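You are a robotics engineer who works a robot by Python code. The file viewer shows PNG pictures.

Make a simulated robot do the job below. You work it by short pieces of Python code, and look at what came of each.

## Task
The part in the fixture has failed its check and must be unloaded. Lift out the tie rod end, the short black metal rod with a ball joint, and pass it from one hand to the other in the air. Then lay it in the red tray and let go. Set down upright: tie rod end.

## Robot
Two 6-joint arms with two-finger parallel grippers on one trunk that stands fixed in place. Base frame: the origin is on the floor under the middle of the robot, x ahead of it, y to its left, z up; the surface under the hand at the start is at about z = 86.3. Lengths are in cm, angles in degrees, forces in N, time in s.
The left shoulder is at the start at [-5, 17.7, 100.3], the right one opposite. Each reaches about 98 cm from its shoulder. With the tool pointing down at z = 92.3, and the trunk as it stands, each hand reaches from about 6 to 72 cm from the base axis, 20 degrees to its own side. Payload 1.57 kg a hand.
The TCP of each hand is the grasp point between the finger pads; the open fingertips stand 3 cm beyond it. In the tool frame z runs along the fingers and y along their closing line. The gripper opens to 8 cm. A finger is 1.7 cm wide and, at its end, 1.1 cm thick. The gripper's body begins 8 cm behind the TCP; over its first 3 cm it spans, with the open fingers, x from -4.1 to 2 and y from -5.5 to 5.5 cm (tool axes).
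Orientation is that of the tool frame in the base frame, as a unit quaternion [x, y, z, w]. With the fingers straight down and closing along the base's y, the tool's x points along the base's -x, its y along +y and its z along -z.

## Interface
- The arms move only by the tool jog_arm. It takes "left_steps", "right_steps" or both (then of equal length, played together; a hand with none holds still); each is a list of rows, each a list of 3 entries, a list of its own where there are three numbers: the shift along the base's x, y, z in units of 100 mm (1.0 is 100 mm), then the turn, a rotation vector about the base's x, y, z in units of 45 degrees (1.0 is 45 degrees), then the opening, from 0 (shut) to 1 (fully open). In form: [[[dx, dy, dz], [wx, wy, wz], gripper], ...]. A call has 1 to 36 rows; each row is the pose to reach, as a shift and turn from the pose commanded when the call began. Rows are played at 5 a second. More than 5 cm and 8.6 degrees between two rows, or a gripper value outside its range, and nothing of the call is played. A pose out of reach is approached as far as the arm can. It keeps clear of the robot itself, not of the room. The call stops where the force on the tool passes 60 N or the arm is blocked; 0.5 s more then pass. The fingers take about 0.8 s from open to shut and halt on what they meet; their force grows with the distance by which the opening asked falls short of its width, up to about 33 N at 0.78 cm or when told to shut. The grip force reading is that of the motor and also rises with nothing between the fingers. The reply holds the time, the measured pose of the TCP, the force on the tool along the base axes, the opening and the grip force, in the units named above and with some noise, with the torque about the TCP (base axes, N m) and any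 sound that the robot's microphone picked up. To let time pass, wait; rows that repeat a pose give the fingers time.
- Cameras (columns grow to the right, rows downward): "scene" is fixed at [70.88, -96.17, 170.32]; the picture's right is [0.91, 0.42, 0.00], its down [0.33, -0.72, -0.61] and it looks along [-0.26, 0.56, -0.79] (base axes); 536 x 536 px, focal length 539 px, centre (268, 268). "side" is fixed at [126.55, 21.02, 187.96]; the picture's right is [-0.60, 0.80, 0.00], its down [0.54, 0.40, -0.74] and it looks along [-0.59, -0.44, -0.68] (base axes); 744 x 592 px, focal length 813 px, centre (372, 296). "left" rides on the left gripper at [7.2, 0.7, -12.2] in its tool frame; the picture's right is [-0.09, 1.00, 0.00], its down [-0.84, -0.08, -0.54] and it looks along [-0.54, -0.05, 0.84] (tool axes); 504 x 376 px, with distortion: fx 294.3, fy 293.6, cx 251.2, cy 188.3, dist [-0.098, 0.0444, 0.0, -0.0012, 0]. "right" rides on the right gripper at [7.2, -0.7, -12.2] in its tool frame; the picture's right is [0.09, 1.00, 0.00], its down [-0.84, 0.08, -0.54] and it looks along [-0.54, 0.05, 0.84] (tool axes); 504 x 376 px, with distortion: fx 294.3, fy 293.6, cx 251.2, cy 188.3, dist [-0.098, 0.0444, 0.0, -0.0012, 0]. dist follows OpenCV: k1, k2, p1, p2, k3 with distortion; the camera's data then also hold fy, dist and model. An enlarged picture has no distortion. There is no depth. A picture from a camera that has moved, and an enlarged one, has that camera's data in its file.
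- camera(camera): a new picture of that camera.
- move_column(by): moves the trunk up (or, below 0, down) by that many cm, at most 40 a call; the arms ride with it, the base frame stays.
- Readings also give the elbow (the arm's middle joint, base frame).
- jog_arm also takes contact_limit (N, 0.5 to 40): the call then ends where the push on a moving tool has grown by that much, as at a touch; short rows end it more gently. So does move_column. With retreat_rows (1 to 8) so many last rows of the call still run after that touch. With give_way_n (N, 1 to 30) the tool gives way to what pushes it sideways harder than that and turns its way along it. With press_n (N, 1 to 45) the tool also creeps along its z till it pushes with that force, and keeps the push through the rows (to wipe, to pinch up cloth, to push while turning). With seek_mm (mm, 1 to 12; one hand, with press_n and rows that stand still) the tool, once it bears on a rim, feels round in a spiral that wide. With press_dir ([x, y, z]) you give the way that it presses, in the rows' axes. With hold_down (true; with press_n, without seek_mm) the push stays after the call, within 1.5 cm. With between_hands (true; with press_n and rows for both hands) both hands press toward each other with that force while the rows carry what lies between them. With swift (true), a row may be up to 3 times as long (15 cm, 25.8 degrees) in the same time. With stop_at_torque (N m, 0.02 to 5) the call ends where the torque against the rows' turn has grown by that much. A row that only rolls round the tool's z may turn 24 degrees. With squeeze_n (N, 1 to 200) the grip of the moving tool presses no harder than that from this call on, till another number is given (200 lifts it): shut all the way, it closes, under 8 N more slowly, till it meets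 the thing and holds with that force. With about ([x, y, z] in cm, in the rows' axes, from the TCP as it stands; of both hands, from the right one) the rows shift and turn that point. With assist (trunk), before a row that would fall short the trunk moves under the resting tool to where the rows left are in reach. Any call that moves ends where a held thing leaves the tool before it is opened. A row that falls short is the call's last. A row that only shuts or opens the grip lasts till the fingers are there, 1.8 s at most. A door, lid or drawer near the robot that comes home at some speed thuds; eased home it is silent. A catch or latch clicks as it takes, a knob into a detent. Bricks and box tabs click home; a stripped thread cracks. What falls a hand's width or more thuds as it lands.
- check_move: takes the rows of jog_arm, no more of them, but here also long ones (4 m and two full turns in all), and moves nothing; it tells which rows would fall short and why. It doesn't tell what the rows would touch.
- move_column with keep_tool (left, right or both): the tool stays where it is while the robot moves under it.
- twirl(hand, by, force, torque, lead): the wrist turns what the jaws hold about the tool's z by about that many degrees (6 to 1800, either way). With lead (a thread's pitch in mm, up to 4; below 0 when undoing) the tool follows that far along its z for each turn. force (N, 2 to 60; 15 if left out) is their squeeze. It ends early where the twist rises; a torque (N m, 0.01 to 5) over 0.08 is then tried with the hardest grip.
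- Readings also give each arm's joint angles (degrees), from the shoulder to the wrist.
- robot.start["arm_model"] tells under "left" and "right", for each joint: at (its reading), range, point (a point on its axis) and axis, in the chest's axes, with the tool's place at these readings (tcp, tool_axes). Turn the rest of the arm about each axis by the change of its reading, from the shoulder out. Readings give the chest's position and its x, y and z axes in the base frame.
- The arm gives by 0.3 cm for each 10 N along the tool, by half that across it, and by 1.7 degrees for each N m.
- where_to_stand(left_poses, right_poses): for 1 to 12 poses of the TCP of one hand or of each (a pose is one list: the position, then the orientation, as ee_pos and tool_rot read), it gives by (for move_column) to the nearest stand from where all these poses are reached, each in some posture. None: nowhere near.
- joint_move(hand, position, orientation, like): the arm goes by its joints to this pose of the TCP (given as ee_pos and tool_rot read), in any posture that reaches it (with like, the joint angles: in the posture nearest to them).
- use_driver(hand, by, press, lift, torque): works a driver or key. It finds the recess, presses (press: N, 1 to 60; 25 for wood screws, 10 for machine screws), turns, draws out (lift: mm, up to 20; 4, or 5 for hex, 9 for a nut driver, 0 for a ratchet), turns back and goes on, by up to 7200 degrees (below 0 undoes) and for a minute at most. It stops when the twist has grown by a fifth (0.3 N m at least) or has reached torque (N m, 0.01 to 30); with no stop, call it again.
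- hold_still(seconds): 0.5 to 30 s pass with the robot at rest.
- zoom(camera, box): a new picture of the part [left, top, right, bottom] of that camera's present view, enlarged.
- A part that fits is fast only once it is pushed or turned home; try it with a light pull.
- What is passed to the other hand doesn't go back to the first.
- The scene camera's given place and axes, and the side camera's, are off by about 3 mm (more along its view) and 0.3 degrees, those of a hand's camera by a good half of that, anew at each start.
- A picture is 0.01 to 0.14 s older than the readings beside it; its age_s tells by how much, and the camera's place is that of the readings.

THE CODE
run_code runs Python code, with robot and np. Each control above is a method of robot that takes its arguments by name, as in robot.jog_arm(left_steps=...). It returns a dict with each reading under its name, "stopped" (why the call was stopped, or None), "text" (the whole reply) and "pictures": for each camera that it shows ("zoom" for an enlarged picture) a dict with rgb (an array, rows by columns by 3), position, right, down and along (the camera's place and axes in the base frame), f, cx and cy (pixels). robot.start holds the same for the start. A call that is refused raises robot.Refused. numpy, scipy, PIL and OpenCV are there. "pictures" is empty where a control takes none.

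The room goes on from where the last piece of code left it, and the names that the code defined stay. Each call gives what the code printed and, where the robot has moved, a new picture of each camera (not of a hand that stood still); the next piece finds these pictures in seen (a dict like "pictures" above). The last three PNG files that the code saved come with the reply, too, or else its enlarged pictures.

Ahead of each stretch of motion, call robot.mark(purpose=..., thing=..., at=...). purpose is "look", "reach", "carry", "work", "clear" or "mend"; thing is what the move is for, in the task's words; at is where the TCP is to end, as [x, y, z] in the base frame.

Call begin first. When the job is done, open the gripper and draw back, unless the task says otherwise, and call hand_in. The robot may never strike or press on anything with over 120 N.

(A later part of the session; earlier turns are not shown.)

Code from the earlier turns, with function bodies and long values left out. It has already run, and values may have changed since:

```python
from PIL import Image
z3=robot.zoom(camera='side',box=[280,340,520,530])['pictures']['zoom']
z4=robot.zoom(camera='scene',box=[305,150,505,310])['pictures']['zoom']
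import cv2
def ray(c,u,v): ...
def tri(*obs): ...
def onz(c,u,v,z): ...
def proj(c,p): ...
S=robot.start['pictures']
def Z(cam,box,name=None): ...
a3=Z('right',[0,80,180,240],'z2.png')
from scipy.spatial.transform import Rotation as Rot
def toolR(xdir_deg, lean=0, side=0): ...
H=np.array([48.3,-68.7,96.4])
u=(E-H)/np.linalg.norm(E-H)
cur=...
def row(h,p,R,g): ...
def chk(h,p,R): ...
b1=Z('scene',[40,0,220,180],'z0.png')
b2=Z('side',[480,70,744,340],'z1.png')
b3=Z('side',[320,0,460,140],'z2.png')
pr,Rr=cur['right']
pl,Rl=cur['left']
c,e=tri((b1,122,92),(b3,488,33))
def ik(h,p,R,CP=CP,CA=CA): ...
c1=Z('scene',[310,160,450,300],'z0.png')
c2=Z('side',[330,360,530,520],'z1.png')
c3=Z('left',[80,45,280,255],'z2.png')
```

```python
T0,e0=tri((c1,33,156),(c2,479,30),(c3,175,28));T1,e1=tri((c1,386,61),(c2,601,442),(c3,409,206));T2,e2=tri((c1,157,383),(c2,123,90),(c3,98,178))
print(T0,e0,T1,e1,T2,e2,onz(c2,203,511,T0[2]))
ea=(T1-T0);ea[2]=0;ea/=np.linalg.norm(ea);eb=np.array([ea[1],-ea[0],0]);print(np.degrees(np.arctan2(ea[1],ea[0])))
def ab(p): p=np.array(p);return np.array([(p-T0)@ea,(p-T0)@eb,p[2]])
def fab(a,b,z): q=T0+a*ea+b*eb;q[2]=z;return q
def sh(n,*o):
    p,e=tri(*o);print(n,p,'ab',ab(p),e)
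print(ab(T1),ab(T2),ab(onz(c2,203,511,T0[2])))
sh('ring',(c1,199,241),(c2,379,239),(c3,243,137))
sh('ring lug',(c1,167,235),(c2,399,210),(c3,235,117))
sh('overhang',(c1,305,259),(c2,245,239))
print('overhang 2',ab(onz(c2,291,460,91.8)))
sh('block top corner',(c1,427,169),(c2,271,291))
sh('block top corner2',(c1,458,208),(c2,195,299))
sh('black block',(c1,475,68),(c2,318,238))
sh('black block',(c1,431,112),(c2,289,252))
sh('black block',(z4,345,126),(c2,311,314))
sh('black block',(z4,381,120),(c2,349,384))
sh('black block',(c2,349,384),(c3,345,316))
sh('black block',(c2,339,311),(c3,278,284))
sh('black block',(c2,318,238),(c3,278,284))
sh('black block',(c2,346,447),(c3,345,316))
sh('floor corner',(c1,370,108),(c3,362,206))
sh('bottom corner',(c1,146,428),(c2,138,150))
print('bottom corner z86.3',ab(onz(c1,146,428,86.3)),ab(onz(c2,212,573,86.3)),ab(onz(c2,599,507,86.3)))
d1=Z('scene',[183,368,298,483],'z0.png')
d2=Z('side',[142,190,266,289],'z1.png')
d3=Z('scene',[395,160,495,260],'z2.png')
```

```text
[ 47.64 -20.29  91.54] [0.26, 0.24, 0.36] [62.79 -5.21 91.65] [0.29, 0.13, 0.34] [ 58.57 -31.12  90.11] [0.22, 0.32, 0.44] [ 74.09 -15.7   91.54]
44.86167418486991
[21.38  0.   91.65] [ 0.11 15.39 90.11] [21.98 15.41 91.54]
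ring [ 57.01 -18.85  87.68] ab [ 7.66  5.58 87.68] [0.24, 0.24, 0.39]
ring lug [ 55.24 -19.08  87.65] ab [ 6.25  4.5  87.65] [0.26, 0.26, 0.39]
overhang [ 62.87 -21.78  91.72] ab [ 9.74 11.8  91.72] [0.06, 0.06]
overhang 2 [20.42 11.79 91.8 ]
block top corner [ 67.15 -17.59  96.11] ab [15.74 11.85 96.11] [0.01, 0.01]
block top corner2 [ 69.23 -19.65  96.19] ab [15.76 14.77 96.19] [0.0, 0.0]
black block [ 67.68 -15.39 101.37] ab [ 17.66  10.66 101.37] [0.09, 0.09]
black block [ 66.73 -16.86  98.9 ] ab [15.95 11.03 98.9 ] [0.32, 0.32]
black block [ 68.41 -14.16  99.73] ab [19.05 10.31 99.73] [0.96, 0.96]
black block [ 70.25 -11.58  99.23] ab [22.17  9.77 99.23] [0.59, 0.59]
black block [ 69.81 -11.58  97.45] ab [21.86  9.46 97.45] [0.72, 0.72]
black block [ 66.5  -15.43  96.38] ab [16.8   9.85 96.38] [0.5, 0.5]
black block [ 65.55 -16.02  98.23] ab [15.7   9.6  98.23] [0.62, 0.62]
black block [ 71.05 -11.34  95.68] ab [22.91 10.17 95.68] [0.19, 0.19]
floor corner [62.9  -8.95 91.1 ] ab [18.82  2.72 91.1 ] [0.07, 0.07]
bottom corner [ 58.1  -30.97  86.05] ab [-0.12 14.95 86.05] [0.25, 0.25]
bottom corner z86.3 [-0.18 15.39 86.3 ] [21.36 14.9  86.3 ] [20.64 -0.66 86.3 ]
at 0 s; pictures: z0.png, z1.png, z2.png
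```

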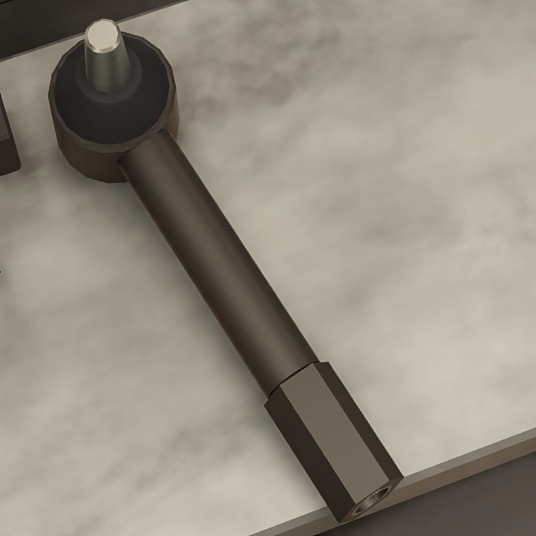

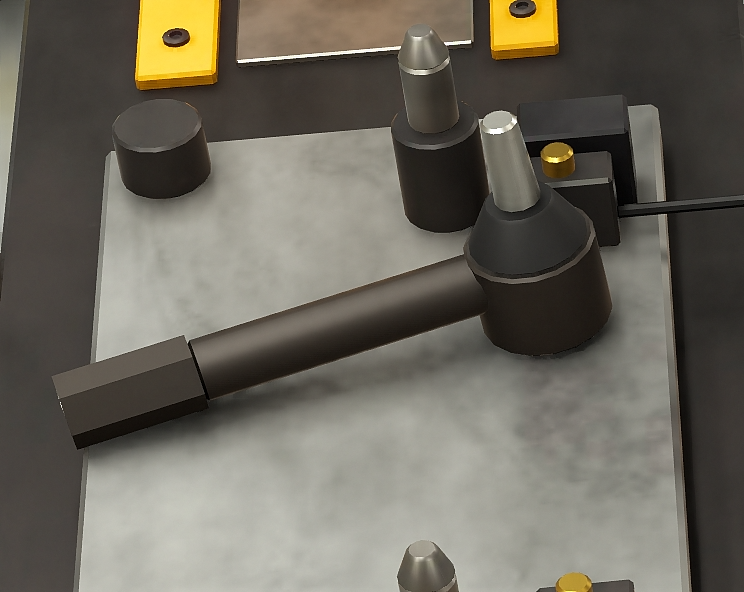

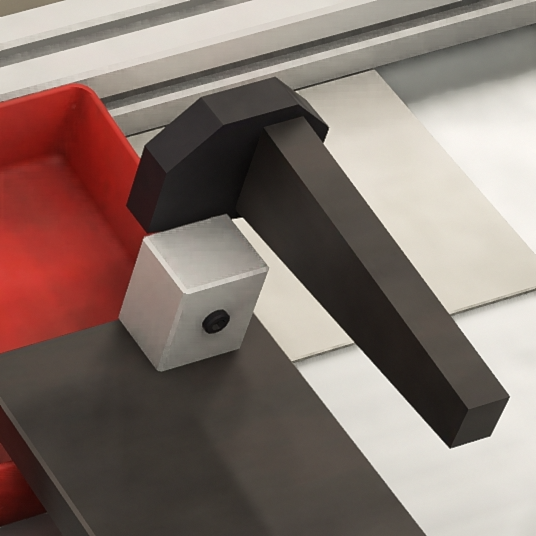

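```python
for n_,a_,b_,c_ in [('T0',(33,156),(479,30),(175,28)),('T1',(386,61),(601,442),(409,206)),('T2',(157,383),(123,90),(98,178)),('ring',(199,241),(379,239),(243,137)),('railbolt',(90,423),(127,78),(81,141))]:
    print(n_,tri((c1,*a_),(c2,*b_)),tri((c1,*a_),(c3,*c_)),tri((c2,*b_),(c3,*c_)))
sh('floor corner T0',(c1,45,203),(c2,474,92))
sh('black1',(d3,203,96),(c2,298,306))
sh('black2',(d3,143,147),(c2,318,238))
sh('black3',(d3,277,77),(c2,349,384))
sh('black4',(d3,203,96),(c2,326,248))
sh('black5',(d3,277,77),(c2,339,311))
sh('black6',(d3,217,120),(c2,289,252))
print('rod')
sh('stud',(d1,103,34),(d2,498,121))
sh('hexend top+',(d1,391,475),(d2,57,398))
sh('hexend top-',(d1,360,492),(d2,52,375))
sh('hexj top+',(d1,313,363),(d2,192,360))
sh('hexj top-',(d1,281,381),(d2,185,336))
sh('hexend side+',(d1,403,479),(d2,71,432))
sh('hexj side+',(d1,328,362),(d2,205,392))
sh('hexend bot+',(d1,384,505),(d2,78,449))
sh('plate corner',(S['scene'],401,421),(S['side'],151,351))
sh('plate corner',(S['scene'],351,326),(S['side'],260,341))
sh('plate corner',(S['scene'],133,397),(d2,657,105),(a3,148,62))
f1=Z('scene',[280,310,410,440],'z0.png')
f2=Z('side',[142,270,282,370],'z1.png')
```

```text
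T0 (array([ 47.38, -20.38,  91.42]), [0.12, 0.12]) (array([ 47.73, -20.31,  91.34]), [0.28, 0.28]) (array([ 47.9 , -19.96,  92.22]), [0.06, 0.06])
T1 (array([62.61, -5.35, 91.47]), [0.06, 0.06]) (array([62.88, -5.1 , 91.44]), [0.29, 0.29]) (array([62.9 , -5.08, 92.04]), [0.1, 0.1])
T2 (array([ 58.41, -31.37,  90.18]), [0.1, 0.1]) (array([ 58.67, -31.01,  89.8 ]), [0.26, 0.26]) (array([ 58.68, -30.82,  90.54]), [0.3, 0.3])
ring (array([ 56.84, -19.06,  87.66]), [0.07, 0.07]) (array([ 57.09, -18.72,  87.38]), [0.26, 0.26]) (array([ 57.14, -18.62,  88.16]), [0.21, 0.21])
railbolt (array([ 55.81, -33.09,  87.48]), [0.06, 0.06]) (array([ 56.12, -32.79,  87.21]), [0.34, 0.34]) (array([ 56.23, -32.51,  88.  ]), [0.27, 0.27])
floor corner T0 [ 48.11 -20.07  88.05] ab [ 0.49  0.17 88.05] [0.32, 0.32]
black1 [ 68.39 -14.68  99.86] ab [18.67 10.66 99.86] [1.04, 1.04]
black2 [ 66.11 -16.35  99.09] ab [15.88 10.23 99.09] [0.08, 0.08]
black3 [ 70.19 -11.56  99.24] ab [22.14  9.72 99.24] [0.65, 0.65]
black4 [ 67.52 -15.07 100.93] ab [ 17.77  10.32 100.93] [0.03, 0.03]
black5 [ 69.63 -13.09 100.98] ab [ 20.67  10.41 100.98] [0.03, 0.03]
black6 [ 68.33 -16.06 100.87] ab [ 17.65  11.6  100.87] [0.06, 0.06]
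rod
stud [ 48.72 -68.92 102.22] ab [-33.53  35.23 102.22] [0.06, 0.06]
hexend top+ [ 61.23 -75.51  96.74] ab [-29.32  48.72  96.74] [0.01, 0.01]
hexend top- [ 60.64 -76.34  96.83] ab [-30.32  48.9   96.83] [0.02, 0.02]
hexj top+ [ 57.76 -73.54  96.83] ab [-30.39  44.88  96.83] [0.03, 0.03]
hexj top- [ 57.16 -74.44  96.93] ab [-31.45  45.1   96.93] [0.02, 0.02]
hexend side+ [ 61.38 -75.13  95.68] ab [-28.95  48.56  95.68] [0.07, 0.07]
hexj side+ [ 57.95 -73.04  95.96] ab [-29.89  44.66  95.96] [0.07, 0.07]
hexend bot+ [ 60.97 -75.67  94.44] ab [-29.61  48.66  94.44] [0.12, 0.12]
plate corner [ 75.71 -60.3   94.44] ab [-8.32 48.16 94.44] [0.06, 0.06]
plate corner [ 63.71 -47.95  94.36] ab [-8.12 30.94 94.36] [0.04, 0.04]
plate corner [ 38.18 -73.49  94.65] ab [-44.23  31.04  94.65] [0.08, 0.16, 0.11]
at 0 s; pictures: z0.png, z1.png
```

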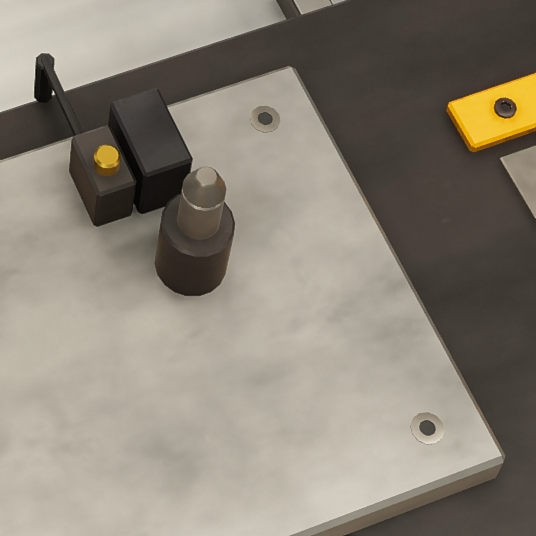

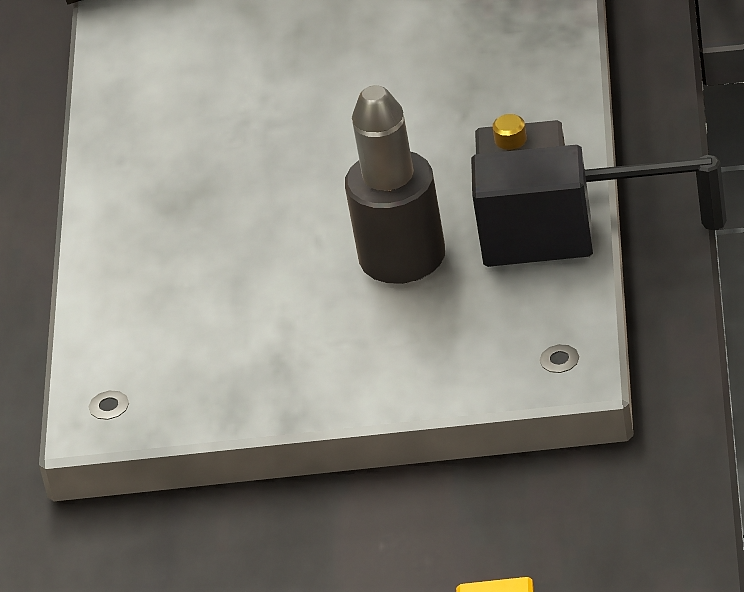

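```python
T0=np.array([47.38,-20.38,91.45]);ea=np.array([1,1,0])/2**.5;eb=np.array([1,-1,0])/2**.5
def lineab(o1,o2):
    # a line parallel to ea seen in two cameras -> (b,z)
    A=[];B=[]
    for c,uu,vv in (o1,o2):
        o,d=ray(c,uu,vv);ob=(o-T0)@eb;db=d@eb
        A.append([d[2],-db]);B.append(d[2]*ob-db*o[2])
    return np.linalg.solve(A,B)
print('rail outer top',lineab((z4,0,152),(z3,632,0)))
print('rail inner top',lineab((z4,0,203),(z3,541,0)))
print('rail inner top',lineab((c1,0,163),(c2,484,0)), lineab((c1,0,97),(c2,598,0)))
sh('pin2',(f1,206,177),(f2,374,93))
sh('ring',(c1,199,241),(c2,379,239));sh('lug',(c1,167,235),(c2,399,210));sh('overhang',(c1,305,259),(c2,245,239))
sh('black2',(d3,143,147),(c2,318,238));sh('black5',(d3,277,77),(c2,339,311))
sh('T1',(c1,386,61),(c2,601,442));sh('T2',(c1,157,383),(c2,123,90))
# rod overlay
Hc=np.array([48.58,-68.84,96.0]);Ec=np.array([60.88,-75.9,95.66])
u=(Ec-Hc);Lr=np.linalg.norm(u);u/=Lr;n=np.cross([0,0,1],u);n/=np.linalg.norm(n);w=np.cross(u,n)
Rrod=Rot.from_matrix(np.c_[u,n,w]);print(Lr,np.degrees(np.arctan2(u[1],u[0])))
def rodlines():
    th=np.linspace(0,2*np.pi,37);L=[]
    for r,z in [(2.25,-1.5),(2.25,1.45),(0.55,6.2),(0.75,3.4)]: L.append(np.c_[r*np.cos(th),r*np.sin(th),z+0*th])
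    for s in [2.2,4.3,7.6,Lr-4]: L.append(np.c_[s+0*th,0.97*np.cos(th),0.97*np.sin(th)])
    t6=np.linspace(0,2*np.pi,7)
    for s in [Lr-4,Lr]: L.append(np.c_[s+0*t6,1.2*np.cos(t6),1.2*np.sin(t6)])
    return L
def overlay(c,P,R,name,scale=1):
    im=cv2.resize(c['rgb'].copy(),None,fx=scale,fy=scale)
    for l in rodlines():
        pts=np.array([proj(c,P+R.apply(q)) for q in l])*scale
        cv2.polylines(im,[np.round(pts*16).astype(np.int32)],False,(0,255,0),1,cv2.LINE_AA,4)
    Image.fromarray(im).save(name)
overlay(d1,Hc,Rrod,'z0.png');overlay(d2,Hc,Rrod,'z1.png');overlay(a3,Hc,Rrod,'z2.png')
```

```text
rail outer top [-6.22 89.73]
rail inner top [-1.47 89.2 ]
rail inner top [-1.07 90.2 ] [-6.22 89.76]
pin2 [ 63.11 -57.95 101.35] ab [-15.44  37.69 101.35] [0.06, 0.06]
ring [ 56.84 -19.06  87.66] ab [ 7.62  5.75 87.66] [0.07, 0.07]
lug [ 55.06 -19.27  87.6 ] ab [ 6.21  4.64 87.6 ] [0.13, 0.13]
overhang [ 62.87 -21.78  91.72] ab [ 9.96 11.94 91.72] [0.06, 0.06]
black2 [ 66.11 -16.35  99.09] ab [16.1  10.39 99.09] [0.08, 0.08]
black5 [ 69.63 -13.09 100.98] ab [ 20.89  10.58 100.98] [0.03, 0.03]
T1 [62.61 -5.35 91.47] ab [21.4   0.14 91.47] [0.06, 0.06]
T2 [ 58.41 -31.37  90.18] ab [ 0.03 15.57 90.18] [0.1, 0.1]
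14.186232762788018 -29.855123171507593
at 0 s; pictures: z0.png, z1.png, z2.png
```

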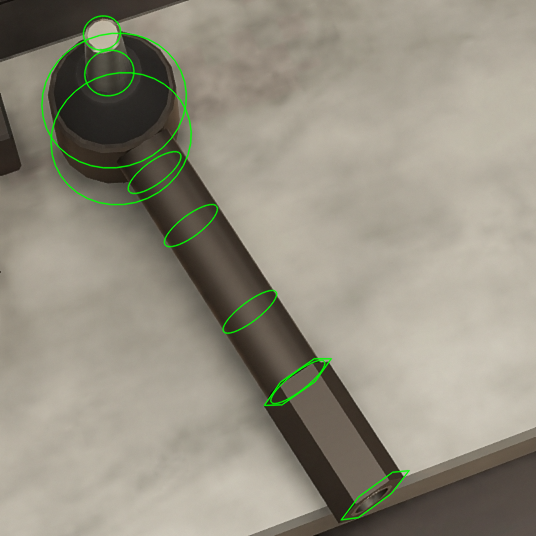

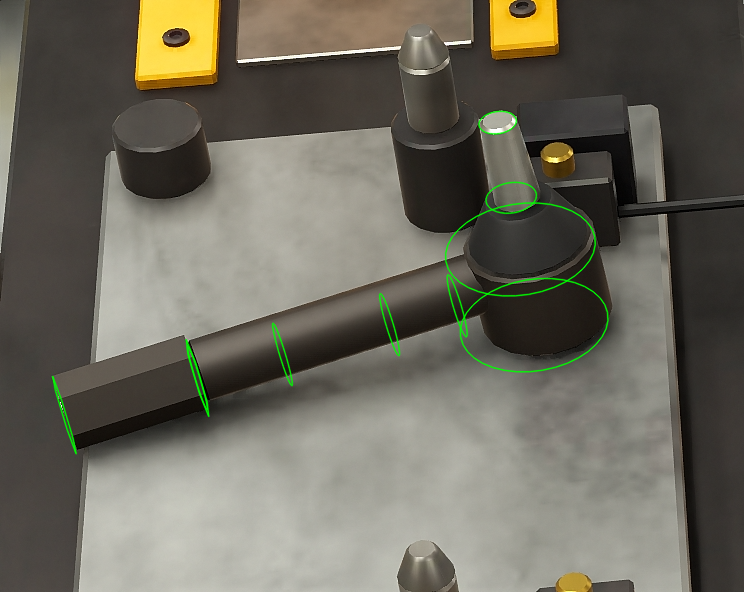

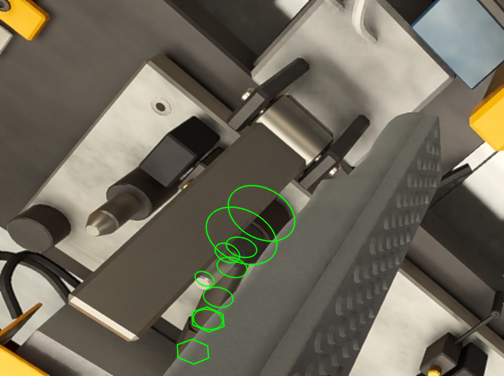

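```python
Hc=np.array([48.40,-68.73,96.25]);Ec=np.array([60.88,-75.9,95.68])
u=(Ec-Hc);Lr=np.linalg.norm(u);u/=Lr;n=np.cross([0,0,1],u);n/=np.linalg.norm(n);w=np.cross(u,n)
Rrod=Rot.from_matrix(np.c_[u,n,w]);print(Lr,np.degrees(np.arctan2(u[1],u[0])),np.degrees(np.arcsin(u[2])))
def rodlines():
    th=np.linspace(0,2*np.pi,37);L=[]
    for r,z in [(1.95,-1.5),(1.95,1.4),(0.55,5.95),(0.75,3.2)]: L.append(np.c_[r*np.cos(th),r*np.sin(th),z+0*th])
    for s in [2.0,4.3,7.6,Lr-4]: L.append(np.c_[s+0*th,0.92*np.cos(th),0.92*np.sin(th)])
    t6=np.linspace(0,2*np.pi,7)
    for s in [Lr-4,Lr]: L.append(np.c_[s+0*t6,1.13*np.cos(t6),1.13*np.sin(t6)])
    return L
overlay(d1,Hc,Rrod,'z0.png');overlay(d2,Hc,Rrod,'z1.png')
from scipy.spatial import cKDTree
def box(lo,hi,d=0.4):
    g=[np.linspace(a,b,max(2,int((b-a)/d)+1)) for a,b in zip(lo,hi)]
    P=np.stack(np.meshgrid(*g,indexing='ij'),-1).reshape(-1,3)
    m=(np.isclose(P,lo)|np.isclose(P,hi)).any(1);return P[m]
def cyl(a,b,r,d=0.4):
    a=np.array(a,float);b=np.array(b,float);L=np.linalg.norm(b-a);z=(b-a)/L;x=np.cross(z,[0.3,0.5,0.8]);x/=np.linalg.norm(x);y=np.cross(z,x);P=[]
    def circ(c,r):
        th=np.linspace(0,2*np.pi,max(4,int(2*np.pi*r/d)),endpoint=False);return c+r*(np.outer(np.cos(th),x)+np.outer(np.sin(th),y))
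    for t in np.linspace(0,L,max(2,int(L/d)+1)):P.append(circ(a+z*t,r))
    for rr in np.arange(0.1,r,d):P+= [circ(a,rr),circ(b,rr)]
    return np.vstack(P)
def hand(h,p,R,gap):
    sy=0.77 if h=='left' else -0.77;g=gap/2
    parts={'fing':np.vstack([box([-.85,g,0],[.85,g+1.1,3],.25),box([-.85,-g-1.1,0],[.85,-g,3],.25),box([-.9,g,-8],[.9,g+1.5,0],.3),box([-.9,-g-1.5,-8],[.9,-g,0],.3)]),
     'body':np.vstack([box([-2,-4.2,-11.5],[2,4.2,-8]),box([-4.1,-1.7,-12],[-2,1.7,-8]),cyl([0,0,-11.5],[0,0,-20],3.55)]),
     'cam':np.vstack([Rot.from_rotvec([0,-0.57,0]).apply(box([-1.4]*3,[1.4]*3))+[8.5,sy,-13.2],cyl([3,0,-14],[8,sy,-13.2],0.7)])}
    out={k:p+R.apply(v) for k,v in parts.items()}
    k=ik(h,p,R);ax=np.cross(k['fdir'],R.apply([0,0,1]));ax/=np.linalg.norm(ax)
    out['wrist']=np.vstack([cyl(k['w']-ax*4,k['w']+ax*4,3.4),cyl(k['w']-ax*5.3,k['w']+ax*5.3,0.8),cyl(k['w'],k['w']-k['fdir']*7,3.5),cyl(k['w']-k['fdir']*7,k['w']-k['fdir']*15,5)])
    return out
def dist(A,B):
    r={}
    for kb,vb in B.items():
        t=cKDTree(vb)
        for ka,va in A.items(): r[ka+'-'+kb]=round(float(t.query(va,distance_upper_bound=8)[0].min()),1)
    return sorted(r.items(),key=lambda x:x[1])
def abpts(P): return T0*[1,1,0]+np.outer(P[:,0],ea)+np.outer(P[:,1],eb)+np.outer(P[:,2],[0,0,1])
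tip=np.array([42.9,-66.35,112.8]);piv=np.array([38.4,-61.85,102.55]);zz=(tip-piv);La=np.linalg.norm(zz);zz/=La
env={'clamp':piv+box([-1.45,-0.8,-1],[1.45,0.8,La])@np.array([ea,np.cross(zz,ea),zz]),
 'pin':np.vstack([cyl([46.05,-74.9,94.5],[46.05,-74.9,98],1.4),cyl([46.05,-74.9,98],[46.05,-74.9,101.4],0.8)]),
 'pin2':cyl([63.1,-57.95,94.5],[63.1,-57.95,101.4],1.4),
 'unit':abpts(box([-40,10.5,92],[-27,25,101.2],0.8)),
 'over':abpts(box([9.9,11.9,90.3],[20.7,28,91.8])),'blk':abpts(np.vstack([box([16,10.3,96],[22.7,11.9,101]),box([15.9,11.9,91.8],[19,15,96.2]),box([19.6,11.9,97],[21.4,25,100.5])])),
 'ring':abpts(np.vstack([cyl([7.62,5.75,86.9],[7.62,5.75,87.7],1.4),cyl([6.2,4.64,86.9],[6.2,4.64,87.7],0.4)])),
 'wall':abpts(np.vstack([box([-.2,-.1,87],[21.6,.2,91.5]),box([-.2,15.5,86.3],[21.6,15.8,90.2]),box([-.2,0,86.3],[.1,15.8,91.2]),box([21.3,0,86.3],[21.6,15.8,91.4])])),
 'rail':abpts(box([-20,-6.3,88],[45,-1,90.2],0.8))}
def rodpts(P,R): return {'hous':P+R.apply(np.vstack([cyl([0,0,-1.5],[0,0,1.45],2,.25),cyl([0,0,1.45],[0,0,3.1],1.3),cyl([0,0,3],[0,0,6],0.7)])),'shaft':P+R.apply(np.vstack([cyl([2,0,0],[Lr-4,0,0],.92),cyl([Lr-4,0,0],[Lr,0,0],1.1)]))}
def grasp(P,R,s,lean,side,t):
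    Rg=R*toolR(0,lean,side);return P+R.apply([s,0,0])-Rg.apply([0,0,3-t]),Rg
for s,lean in [(4,-17),(4,-19),(4,-21),(4.3,-18),(4.3,-20),(4.3,-22),(4.6,-20),(4.6,-22)]:
  for side in [0,-5]:
    p,R=grasp(Hc,Rrod,s,lean,side,1.0);hd=hand('right',p,R,3.4)
    print(s,lean,side,p,round(ik('right',p,R)['D'],1),'low',round(hd['fing'][:,2].min(),2),dist(hd,{k:env[k] for k in['clamp','pin']})[:3],dist({'f':hand('right',p,R,1.8)['fing']},{'h':rodpts(Hc,Rrod)['hous']}))
```

```text
14.404311854441367 -29.878195951811904 -2.267871178151529
4 -17 0 [ 51.42 -70.47  98.03] 64.9 low 94.91 [('body-clamp', 1.0), ('fing-pin', 2.3), ('wrist-clamp', 3.0)] [('f-h', 0.7)]
4 -17 -5 [ 51.51 -70.32  98.02] 64.4 low 94.67 [('body-clamp', 1.0), ('fing-pin', 2.4), ('wrist-clamp', 3.2)] [('f-h', 0.6)]
4 -19 0 [ 51.37 -70.43  98.01] 64.0 low 94.89 [('body-clamp', 0.4), ('fing-pin', 2.2), ('wrist-clamp', 2.6)] [('f-h', 0.6)]
4 -19 -5 [ 51.45 -70.29  98.  ] 63.6 low 94.65 [('body-clamp', 0.5), ('fing-pin', 2.4), ('wrist-clamp', 2.8)] [('f-h', 0.4)]
4 -21 0 [ 51.31 -70.4   97.99] 63.2 low 94.87 [('body-clamp', 0.1), ('fing-pin', 2.2), ('wrist-clamp', 2.3)] [('f-h', 0.5)]
4 -21 -5 [ 51.39 -70.26  97.98] 62.8 low 94.63 [('body-clamp', 0.1), ('wrist-clamp', 2.4), ('fing-pin', 2.4)] [('f-h', 0.2)]
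4.3 -18 0 [ 51.66 -70.6   98.  ] 64.7 low 94.89 [('body-clamp', 1.0), ('fing-pin', 2.4), ('wrist-clamp', 2.8)] [('f-h', 0.9)]
4.3 -18 -5 [ 51.74 -70.46  98.  ] 64.3 low 94.65 [('body-clamp', 1.0), ('fing-pin', 2.5), ('wrist-clamp', 3.0)] [('f-h', 0.8)]
4.3 -20 0 [ 51.6  -70.57  97.98] 63.9 low 94.87 [('body-clamp', 0.4), ('fing-pin', 2.3), ('wrist-clamp', 2.5)] [('f-h', 0.7)]
4.3 -20 -5 [ 51.68 -70.42  97.98] 63.5 low 94.63 [('body-clamp', 0.4), ('fing-pin', 2.5), ('wrist-clamp', 2.7)] [('f-h', 0.5)]
4.3 -22 0 [ 51.54 -70.53  97.96] 63.1 low 94.85 [('body-clamp', 0.1), ('wrist-clamp', 2.2), ('fing-pin', 2.3)] [('f-h', 0.6)]
4.3 -22 -5 [ 51.62 -70.39  97.96] 62.6 low 94.61 [('body-clamp', 0.1), ('wrist-clamp', 2.3), ('fing-pin', 2.5)] [('f-h', 0.3)]
4.6 -20 0 [ 51.86 -70.72  97.97] 64.2 low 94.86 [('body-clamp', 0.6), ('fing-pin', 2.4), ('wrist-clamp', 2.5)] [('f-h', 1.0)]
4.6 -20 -5 [ 51.94 -70.57  97.97] 63.7 low 94.62 [('body-clamp', 0.7), ('fing-pin', 2.6), ('wrist-clamp', 2.7)] [('f-h', 0.8)]
4.6 -22 0 [ 51.8  -70.68  97.95] 63.4 low 94.84 [('body-clamp', 0.2), ('wrist-clamp', 2.2), ('fing-pin', 2.4)] [('f-h', 0.8)]
4.6 -22 -5 [ 51.88 -70.54  97.94] 62.9 low 94.6 [('body-clamp', 0.2), ('wrist-clamp', 2.3), ('fing-pin', 2.6)] [('f-h', 0.6)]
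at 0 s; pictures: z0.png, z1.png
```

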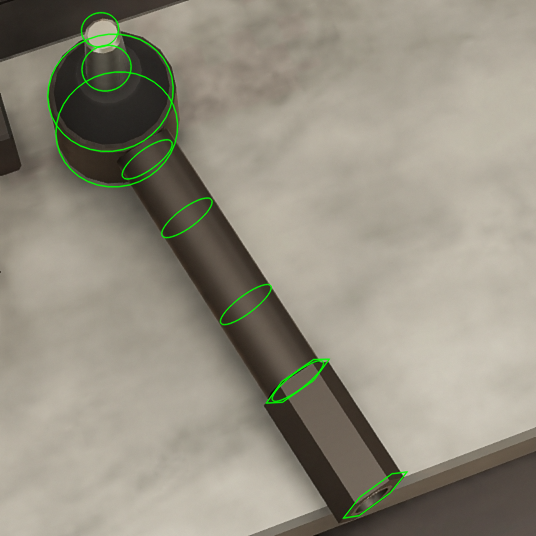

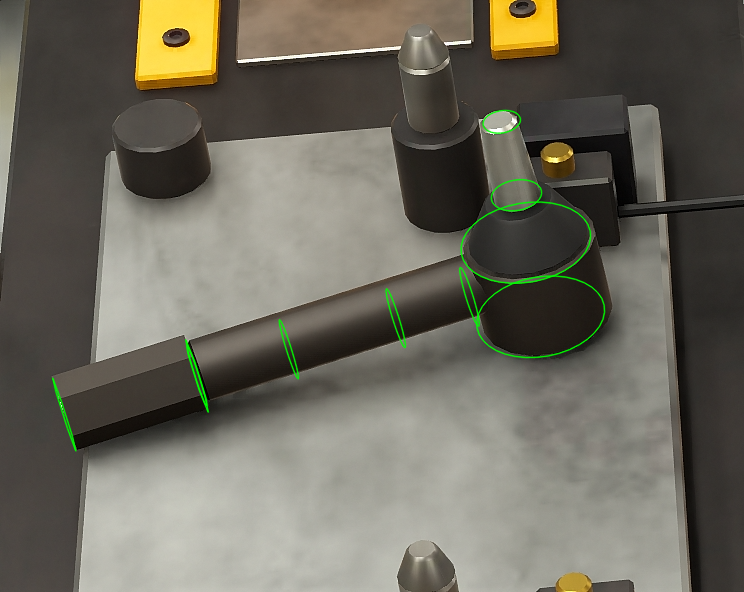

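```python
Hc=np.array([48.35,-68.70,96.12]);Ec=np.array([60.88,-75.9,95.68])
u=(Ec-Hc);Lr=np.linalg.norm(u);u/=Lr;n=np.cross([0,0,1],u);n/=np.linalg.norm(n);w=np.cross(u,n)
Rrod=Rot.from_matrix(np.c_[u,n,w])
_hand=hand
def hand(h,p,R,gap):
    o=_hand(h,p,R,gap)
    o['body']=p+R.apply(np.vstack([box([-2,-4.2,-11.5],[2,4.2,-8]),box([-4.1,-1.7,-12],[-2,1.7,-8]),cyl([0,0,-11.5],[0,0,-20],3.2),cyl([0,0,-13.2],[0,0,-15],3.55)]))
    return o
Rz=lambda a:Rot.from_euler('z',a,degrees=True)
# handover
Ph=np.array([50,-24,104.]);Rh=Rz(75)
pR,RR=grasp(Ph,Rh,4,-16.5,0,1.0);hR=hand('right',pR,RR,3.4);print('D right',ik('right',pR,RR)['D'])
for sl in [7,7.4]:
  for ll in [22,26,30,34]:
    for side in [0,-4]:
        pL,RL=grasp(Ph,Rh,sl,ll,side,1.1);print(sl,ll,side,round(ik('left',pL,RL)['D'],1),dist(hand('left',pL,RL,3.4),hR)[:3])
# tray
Rt=Rot.from_rotvec(ea*np.radians(4.7));print('floor normal',Rt.apply([0,0,1])@eb)
zf=lambda b:87.35-0.083*b
for a_,b_,al in [(6.3,11.2,76),(6.5,11.2,77),(6.5,11.0,75),(6.3,11.5,79),(6.6,11.3,79)]:
    Pp=fab(a_,b_,zf(b_)+1.55);Rp=Rt*Rz(al)*Rot.from_euler('y',1.8,degrees=True)
    pL,RL=grasp(Pp,Rp,7.2,30,-4,1.1)
    print(a_,b_,al,round(ik('left',pL,RL)['D'],1),dist(rodpts(Pp,Rp),env)[:5],dist(hand('left',pL,RL,3.0),env)[:4])
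```

```text
D right 52.93271881268978
7 22 0 60.9 [('body-cam', 0.6), ('fing-fing', 0.7), ('wrist-cam', 2.9)]
7 22 -4 59.5 [('body-cam', 0.6), ('fing-fing', 0.7), ('wrist-cam', 2.9)]
7 26 0 60.4 [('fing-fing', 0.7), ('body-cam', 1.1), ('wrist-cam', 3.6)]
7 26 -4 59.1 [('fing-fing', 0.7), ('body-cam', 1.1), ('wrist-cam', 3.6)]
7 30 0 59.9 [('fing-fing', 0.6), ('body-cam', 2.0), ('wrist-cam', 4.6)]
7 30 -4 58.6 [('fing-fing', 0.6), ('body-cam', 1.9), ('wrist-cam', 4.6)]
7 34 0 59.4 [('fing-fing', 0.6), ('body-cam', 3.0), ('wrist-cam', 5.7)]
7 34 -4 58.2 [('fing-fing', 0.6), ('body-cam', 2.9), ('wrist-cam', 5.7)]
7.4 22 0 60.9 [('body-cam', 0.8), ('fing-fing', 1.1), ('wrist-cam', 3.1)]
7.4 22 -4 59.5 [('body-cam', 0.7), ('fing-fing', 1.1), ('wrist-cam', 3.1)]
7.4 26 0 60.4 [('fing-fing', 1.1), ('body-cam', 1.4), ('wrist-cam', 3.9)]
7.4 26 -4 59.0 [('fing-fing', 1.1), ('body-cam', 1.3), ('wrist-cam', 3.9)]
7.4 30 0 59.9 [('fing-fing', 1.0), ('body-cam', 2.3), ('wrist-cam', 5.0)]
7.4 30 -4 58.6 [('fing-fing', 1.0), ('body-cam', 2.3), ('wrist-cam', 4.9)]
7.4 34 0 59.4 [('fing-fing', 1.0), ('body-cam', 3.3), ('wrist-cam', 6.1)]
7.4 34 -4 58.1 [('fing-fing', 1.0), ('body-cam', 3.2), ('wrist-cam', 6.1)]
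floor normal 0.08193850863004092
6.3 11.2 76 63.7 [('shaft-ring', 1.7), ('hous-over', 1.9), ('shaft-wall', 2.1), ('hous-ring', 2.2), ('hous-wall', 2.2)] [('body-blk', 0.8), ('fing-ring', 1.1), ('fing-over', 1.9), ('fing-blk', 1.9)]
6.5 11.2 77 63.5 [('hous-over', 1.7), ('shaft-ring', 1.7), ('shaft-wall', 2.0), ('hous-ring', 2.1), ('hous-wall', 2.2)] [('body-blk', 1.0), ('fing-ring', 1.2), ('fing-over', 2.1), ('fing-blk', 2.1)]
6.5 11.0 75 64.0 [('hous-over', 1.7), ('shaft-ring', 1.7), ('shaft-wall', 1.8), ('hous-ring', 1.9), ('hous-wall', 2.4)] [('body-blk', 0.8), ('fing-ring', 1.3), ('fing-over', 2.0), ('fing-blk', 2.0)]
6.3 11.5 79 63.0 [('shaft-ring', 1.7), ('hous-over', 1.9), ('hous-wall', 1.9), ('shaft-wall', 2.3), ('shaft-over', 2.4)] [('fing-ring', 0.8), ('body-blk', 1.1), ('fing-over', 2.0), ('fing-blk', 2.2)]
6.6 11.3 79 63.0 [('hous-over', 1.6), ('shaft-ring', 1.8), ('hous-wall', 2.1), ('shaft-wall', 2.1), ('hous-ring', 2.2)] [('fing-ring', 1.1), ('body-blk', 1.3), ('fing-over', 2.2), ('fing-blk', 2.3)]
at 0 s; pictures: none, as the robot has not moved
```

```python
def fingerlines(gap):
    g=gap/2;L=[]
    for sg in (1,-1):
        L.append(np.array([[-.85,sg*g,3],[.85,sg*g,3],[.85,sg*(g+1.1),3],[-.85,sg*(g+1.1),3],[-.85,sg*g,3]]))
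        L.append(np.array([[-.85,sg*g,3],[-.85,sg*g,-6]]));L.append(np.array([[.85,sg*g,3],[.85,sg*g,-6]]))
    return L
def draw(c,items,name,scale=1):
    im=cv2.resize(c['rgb'].copy(),None,fx=scale,fy=scale,interpolation=cv2.INTER_CUBIC)
    for (lines,P,R),col in zip(items,[(0,255,0),(255,60,60),(60,160,255)]):
        for l in lines:
            pts=np.array([proj(c,P+R.apply(q)) for q in l])*scale-0.5
            cv2.polylines(im,[np.round(pts*16).astype(np.int32)],False,col,1,cv2.LINE_AA,4)
    Image.fromarray(im).save(name)
g1=Z('scene',[110,85,200,175]);g2=Z('side',[335,50,445,138]);g3=Z('side',[490,240,614,339])
draw(g1,[(fingerlines(8),pr,Rr)],'z0.png');draw(g2,[(fingerlines(8),pr,Rr)],'z1.png');draw(g3,[(fingerlines(8),pl,Rl)],'z2.png')
from scipy.interpolate import PchipInterpolator, CubicSpline
def resample(f,N=None,vmax=3.5,wmax=7.8,M=400):
    # f(t)->(p,R,g), t in 0..1; eased, near-uniform pace
    ts=np.linspace(0,1,M);Q=[f(t) for t in ts]
    c=np.r_[0,np.cumsum([max(np.linalg.norm(b[0]-a[0])/(vmax(t) if callable(vmax) else vmax),np.degrees((b[1]*a[1].inv()).magnitude())/wmax,1e-6) for a,b,t in zip(Q,Q[1:],ts)])]
    if N is None: N=int(np.ceil(c[-1]+2))
    v=np.ones(N);v[:2]=[.35,.7];v[-2:]=np.minimum(v[-2:],[.65,.3])
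    return [f(float(t)) for t in np.interp(np.cumsum(v)/v.sum()*c[-1],c,ts)]
def rows(h,path):
    out=[];prev=np.zeros(3)
    for p,R,g in path:
        r=row(h,p,R,np.clip(g,0,1));v=np.array(r[1]);nv=np.linalg.norm(v)
        if nv>1e-6:
            alt=v-v/nv*8
            if np.linalg.norm(alt-prev)<np.linalg.norm(v-prev): v=alt
        r[1]=[float(x) for x in v];prev=v;out.append(r)
    return out
pG,RG=grasp(Hc,Rrod,4,-16.5,0,1.0);print(pG,ik('right',pG,RG)['D'])
az=-29.9;le=-16.5+1.75
W=np.array([[*pr,180,0,0,1],
 [45,-54,117,75,-2,0,0.7],
 [*(pG+n*7+[0,0,8.5]),-15,-14,-7,0.5],
 [*(pG+n*1.6+[0,0,4.6]),az,-15.5,-7,0.45],
 [*(pG+[0,0,3.0]),az,-15.7,-5.5,0.45]])
sp=PchipInterpolator([0,0.42,0.8,0.94,1],W)
def f(t):
    q=sp(t);return q[:3],toolR(*q[3:6]),q[6]
path=resample(f,vmax=lambda t:3.0 if t<0.75 else 1.6)
for p,R,g in path:
    hd=hand('right',p,R,g*8);print(p,round(ik('right',p,R)['D'],1),dist(hd,{**{k:env[k] for k in['clamp','pin','pin2']},**rodpts(Hc,Rrod)})[:2])
print(len(path),robot.check_move(right_steps=rows('right',path))['text'])
print(robot.check_move(right_steps=rows('right',path[::3]+[path[-1],(pG,RG,0.45)]))['text'])
```

```text
[ 51.37 -70.44  97.93] 64.7718787348577
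[ 31.6  -46.52 122.23] 57.9 [('fing-clamp', inf), ('body-clamp', inf)]
[ 32.36 -46.82 122.11] 58.3 [('fing-clamp', inf), ('body-clamp', inf)]
[ 33.45 -47.27 121.9 ] 58.9 [('fing-clamp', inf), ('body-clamp', inf)]
[ 34.53 -47.74 121.64] 59.4 [('fing-clamp', inf), ('body-clamp', inf)]
[ 35.6  -48.23 121.34] 60.0 [('fing-clamp', inf), ('body-clamp', inf)]
[ 36.65 -48.76 121.  ] 60.6 [('fing-clamp', inf), ('body-clamp', inf)]
[ 37.69 -49.3  120.63] 61.2 [('fing-clamp', inf), ('body-clamp', inf)]
[ 38.72 -49.87 120.22] 61.8 [('fing-clamp', inf), ('body-clamp', inf)]
[ 39.74 -50.46 119.79] 62.3 [('fing-clamp', inf), ('body-clamp', inf)]
[ 40.74 -51.07 119.32] 62.9 [('fing-clamp', inf), ('body-clamp', inf)]
[ 41.73 -51.7  118.83] 63.5 [('fing-clamp', inf), ('body-clamp', inf)]
[ 42.7  -52.35 118.32] 64.1 [('fing-clamp', inf), ('body-clamp', inf)]
[ 43.66 -53.01 117.79] 64.6 [('fing-clamp', inf), ('body-clamp', inf)]
[ 44.6  -53.7  117.24] 65.2 [('fing-clamp', inf), ('body-clamp', inf)]
[ 45.53 -54.4  116.67] 65.7 [('fing-clamp', inf), ('body-clamp', inf)]
[ 46.5  -55.1  116.04] 66.1 [('fing-clamp', inf), ('body-clamp', inf)]
[ 47.49 -55.81 115.35] 66.5 [('fing-clamp', inf), ('body-clamp', inf)]
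[ 48.48 -56.54 114.61] 66.7 [('fing-clamp', inf), ('body-clamp', inf)]
[ 49.48 -57.28 113.83] 66.8 [('fing-clamp', inf), ('body-clamp', inf)]
[ 50.46 -58.05 112.99] 66.8 [('fing-clamp', inf), ('body-clamp', inf)]
[ 51.41 -58.87 112.11] 66.7 [('body-clamp', 7.9), ('fing-clamp', inf)]
[ 52.33 -59.72 111.17] 66.6 [('body-clamp', 7.2), ('fing-clamp', inf)]
[ 53.18 -60.65 110.17] 66.5 [('body-clamp', 6.6), ('fing-hous', 8.0)]
[ 53.95 -61.67 109.09] 66.4 [('body-clamp', 6.1), ('fing-hous', 7.1)]
[ 54.56 -62.85 107.89] 66.3 [('body-clamp', 5.7), ('fing-hous', 6.1)]
[ 54.84 -63.99 106.79] 66.3 [('body-clamp', 5.2), ('fing-hous', 5.3)]
[ 54.7  -65.17 105.74] 66.2 [('fing-hous', 4.4), ('body-clamp', 4.7)]
[ 54.09 -66.33 104.82] 65.9 [('fing-hous', 3.5), ('body-clamp', 3.8)]
[ 53.32 -67.43 103.96] 65.6 [('fing-hous', 2.6), ('body-clamp', 2.9)]
[ 52.53 -68.49 103.06] 65.3 [('body-clamp', 1.9), ('fing-hous', 2.0)]
[ 51.9  -69.53 102.03] 65.1 [('body-clamp', 1.2), ('fing-hous', 1.8)]
[ 51.53 -70.16 101.29] 65.0 [('body-clamp', 1.3), ('fing-hous', 1.8)]
[ 51.37 -70.44 100.93] 64.9 [('fing-shaft', 1.3), ('body-clamp', 1.4)]
33 right hand would fall short: row 16, 17, 18, 19, 20, 21, 22, 23, 24, 25, 26, 27 (row 16: the arm is stretched; short by 0.8 cm and 4.0 degrees; another posture of the arm reaches the last pose; with assist the robot looks for a place from which the rows are in reach)
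right hand would fall short: row 6, 7, 8, 9 (row 6: the arm is stretched; short by 0.7 cm and 4.0 degrees; another posture of the arm reaches the last pose; with assist the robot looks for a place from which the rows are in reach)
at 0 s; pictures: scene, side, z0.png, z1.png, z2.png
```

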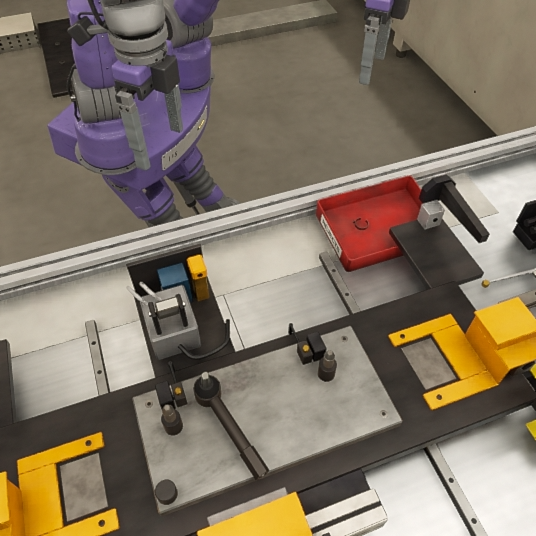

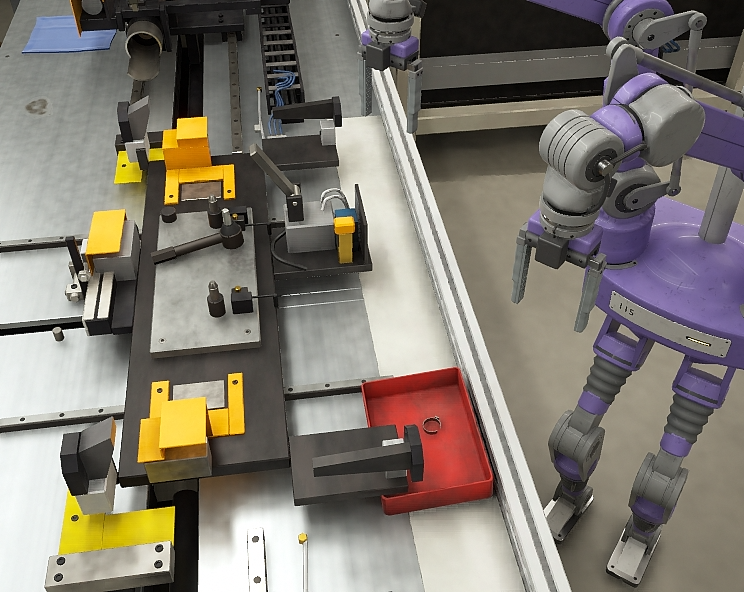

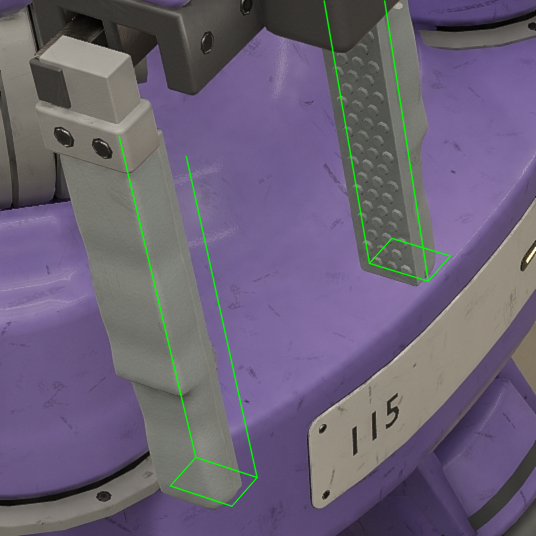

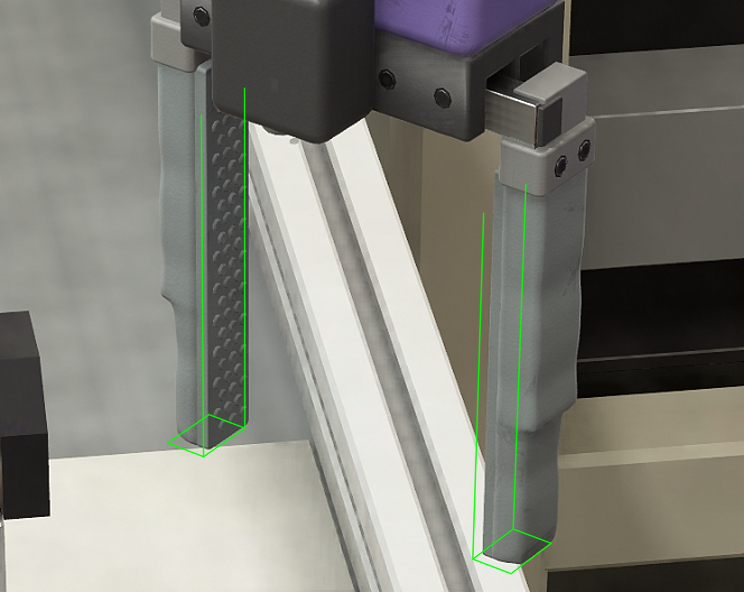

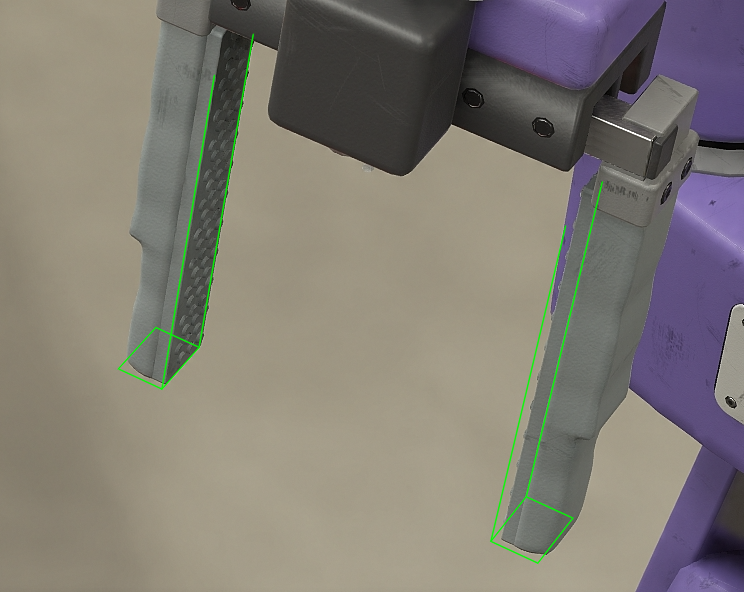

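```python
W=np.array([[*pr,180,0,0,1],
 [45,-54,115,75,-9,-4,0.7],
 [*(pG+n*7+[0,0,8.0]),-15,-17.5,-7,0.5],
 [*(pG+n*1.8+[0,0,4.5]),az,-16,-7.5,0.45],
 [*(pG+[0,0,3.0]),az,-15.7,-6,0.45]])
sp=PchipInterpolator([0,0.42,0.8,0.94,1],W)
def f(t):
    q=sp(t);return q[:3],toolR(az,q[4],q[5])*Rz(-(q[3]-az)),q[6]
print(np.degrees((f(0)[1]*Rr.inv()).magnitude()))
path=resample(f,vmax=lambda t:3.0 if t<0.75 else 1.6)
for p,R,g in path:
    hd=hand('right',p,R,g*8);print(p,round(ik('right',p,R)['D'],1),dist(hd,{**{k:env[k] for k in['clamp','pin','pin2','unit']},**rodpts(Hc,Rrod)})[:2])
print(len(path),robot.check_move(right_steps=rows('right',path+[(pG,RG,0.45)]))['text'])
print(robot.check_move(right_steps=rows('right',path+[(pG,RG,0.45),(pG,RG*Rz(3),0.45)]))['text'])
print(np.array([r[1] for r in rows('right',path)])[-12:])
```

```text
0.11459152082901396
[ 31.59 -46.52 122.13] 57.7 [('fing-clamp', inf), ('body-clamp', inf)]
[ 32.35 -46.81 121.83] 57.9 [('fing-clamp', inf), ('body-clamp', inf)]
[ 33.42 -47.25 121.39] 58.1 [('fing-clamp', inf), ('body-clamp', inf)]
[ 34.48 -47.72 120.93] 58.3 [('fing-clamp', inf), ('body-clamp', inf)]
[ 35.53 -48.2  120.45] 58.5 [('fing-clamp', inf), ('body-clamp', inf)]
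[ 36.57 -48.72 119.95] 58.8 [('fing-clamp', inf), ('body-clamp', inf)]
[ 37.6  -49.25 119.43] 59.0 [('fing-clamp', inf), ('body-clamp', inf)]
[ 38.62 -49.81 118.9 ] 59.3 [('fing-clamp', inf), ('body-clamp', inf)]
[ 39.62 -50.39 118.35] 59.5 [('fing-clamp', inf), ('body-clamp', inf)]
[ 40.62 -50.99 117.79] 59.7 [('fing-clamp', inf), ('body-clamp', inf)]
[ 41.59 -51.61 117.21] 60.0 [('fing-clamp', inf), ('body-clamp', inf)]
[ 42.56 -52.25 116.62] 60.3 [('fing-clamp', inf), ('body-clamp', inf)]
[ 43.51 -52.91 116.01] 60.5 [('fing-clamp', inf), ('body-clamp', inf)]
[ 44.44 -53.58 115.38] 60.8 [('fing-clamp', inf), ('body-clamp', inf)]
[ 45.37 -54.27 114.75] 61.1 [('fing-clamp', inf), ('body-clamp', inf)]
[ 46.32 -54.97 114.11] 61.4 [('fing-clamp', inf), ('body-clamp', inf)]
[ 47.3  -55.68 113.46] 61.7 [('fing-clamp', inf), ('body-clamp', inf)]
[ 48.29 -56.4  112.81] 62.0 [('fing-unit', 8.0), ('fing-clamp', inf)]
[ 49.28 -57.15 112.14] 62.3 [('fing-unit', 7.4), ('fing-clamp', inf)]
[ 50.26 -57.92 111.45] 62.7 [('fing-unit', 6.9), ('fing-clamp', inf)]
[ 51.22 -58.73 110.74] 63.1 [('fing-unit', 6.7), ('body-clamp', 7.9)]
[ 52.15 -59.58 109.99] 63.4 [('fing-unit', 7.0), ('body-clamp', 7.2)]
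[ 53.02 -60.49 109.2 ] 63.8 [('body-clamp', 6.7), ('fing-unit', 7.5)]
[ 53.8  -61.49 108.35] 64.2 [('body-clamp', 6.3), ('fing-hous', 6.8)]
[ 54.45 -62.61 107.4 ] 64.6 [('body-clamp', 6.0), ('fing-hous', 6.0)]
[ 54.82 -63.81 106.39] 64.9 [('fing-hous', 5.3), ('body-clamp', 5.5)]
[ 54.75 -65.03 105.41] 65.1 [('fing-hous', 4.5), ('body-clamp', 4.9)]
[ 54.16 -66.19 104.53] 65.1 [('fing-hous', 3.5), ('body-clamp', 4.0)]
[ 53.38 -67.3  103.71] 65.0 [('fing-hous', 2.6), ('body-clamp', 3.0)]
[ 52.59 -68.37 102.86] 64.9 [('body-clamp', 1.9), ('fing-hous', 2.0)]
[ 51.94 -69.45 101.91] 64.8 [('body-clamp', 1.1), ('fing-hous', 1.7)]
[ 51.55 -70.13 101.25] 64.9 [('body-clamp', 1.3), ('fing-shaft', 1.7)]
[ 51.37 -70.44 100.93] 64.9 [('fing-shaft', 1.3), ('body-clamp', 1.4)]
33 every row is in reach
every row is in reach
[[ 0.25 -0.44 -3.55]
 [ 0.31 -0.46 -3.72]
 [ 0.37 -0.48 -3.88]
 [ 0.43 -0.49 -4.04]
 [ 0.49 -0.49 -4.19]
 [ 0.53 -0.49 -4.31]
 [ 0.55 -0.48 -4.42]
 [ 0.56 -0.48 -4.51]
 [ 0.57 -0.47 -4.57]
 [ 0.56 -0.46 -4.58]
 [ 0.56 -0.43 -4.59]
 [ 0.57 -0.41 -4.59]]
at 0 s; pictures: scene, side
```

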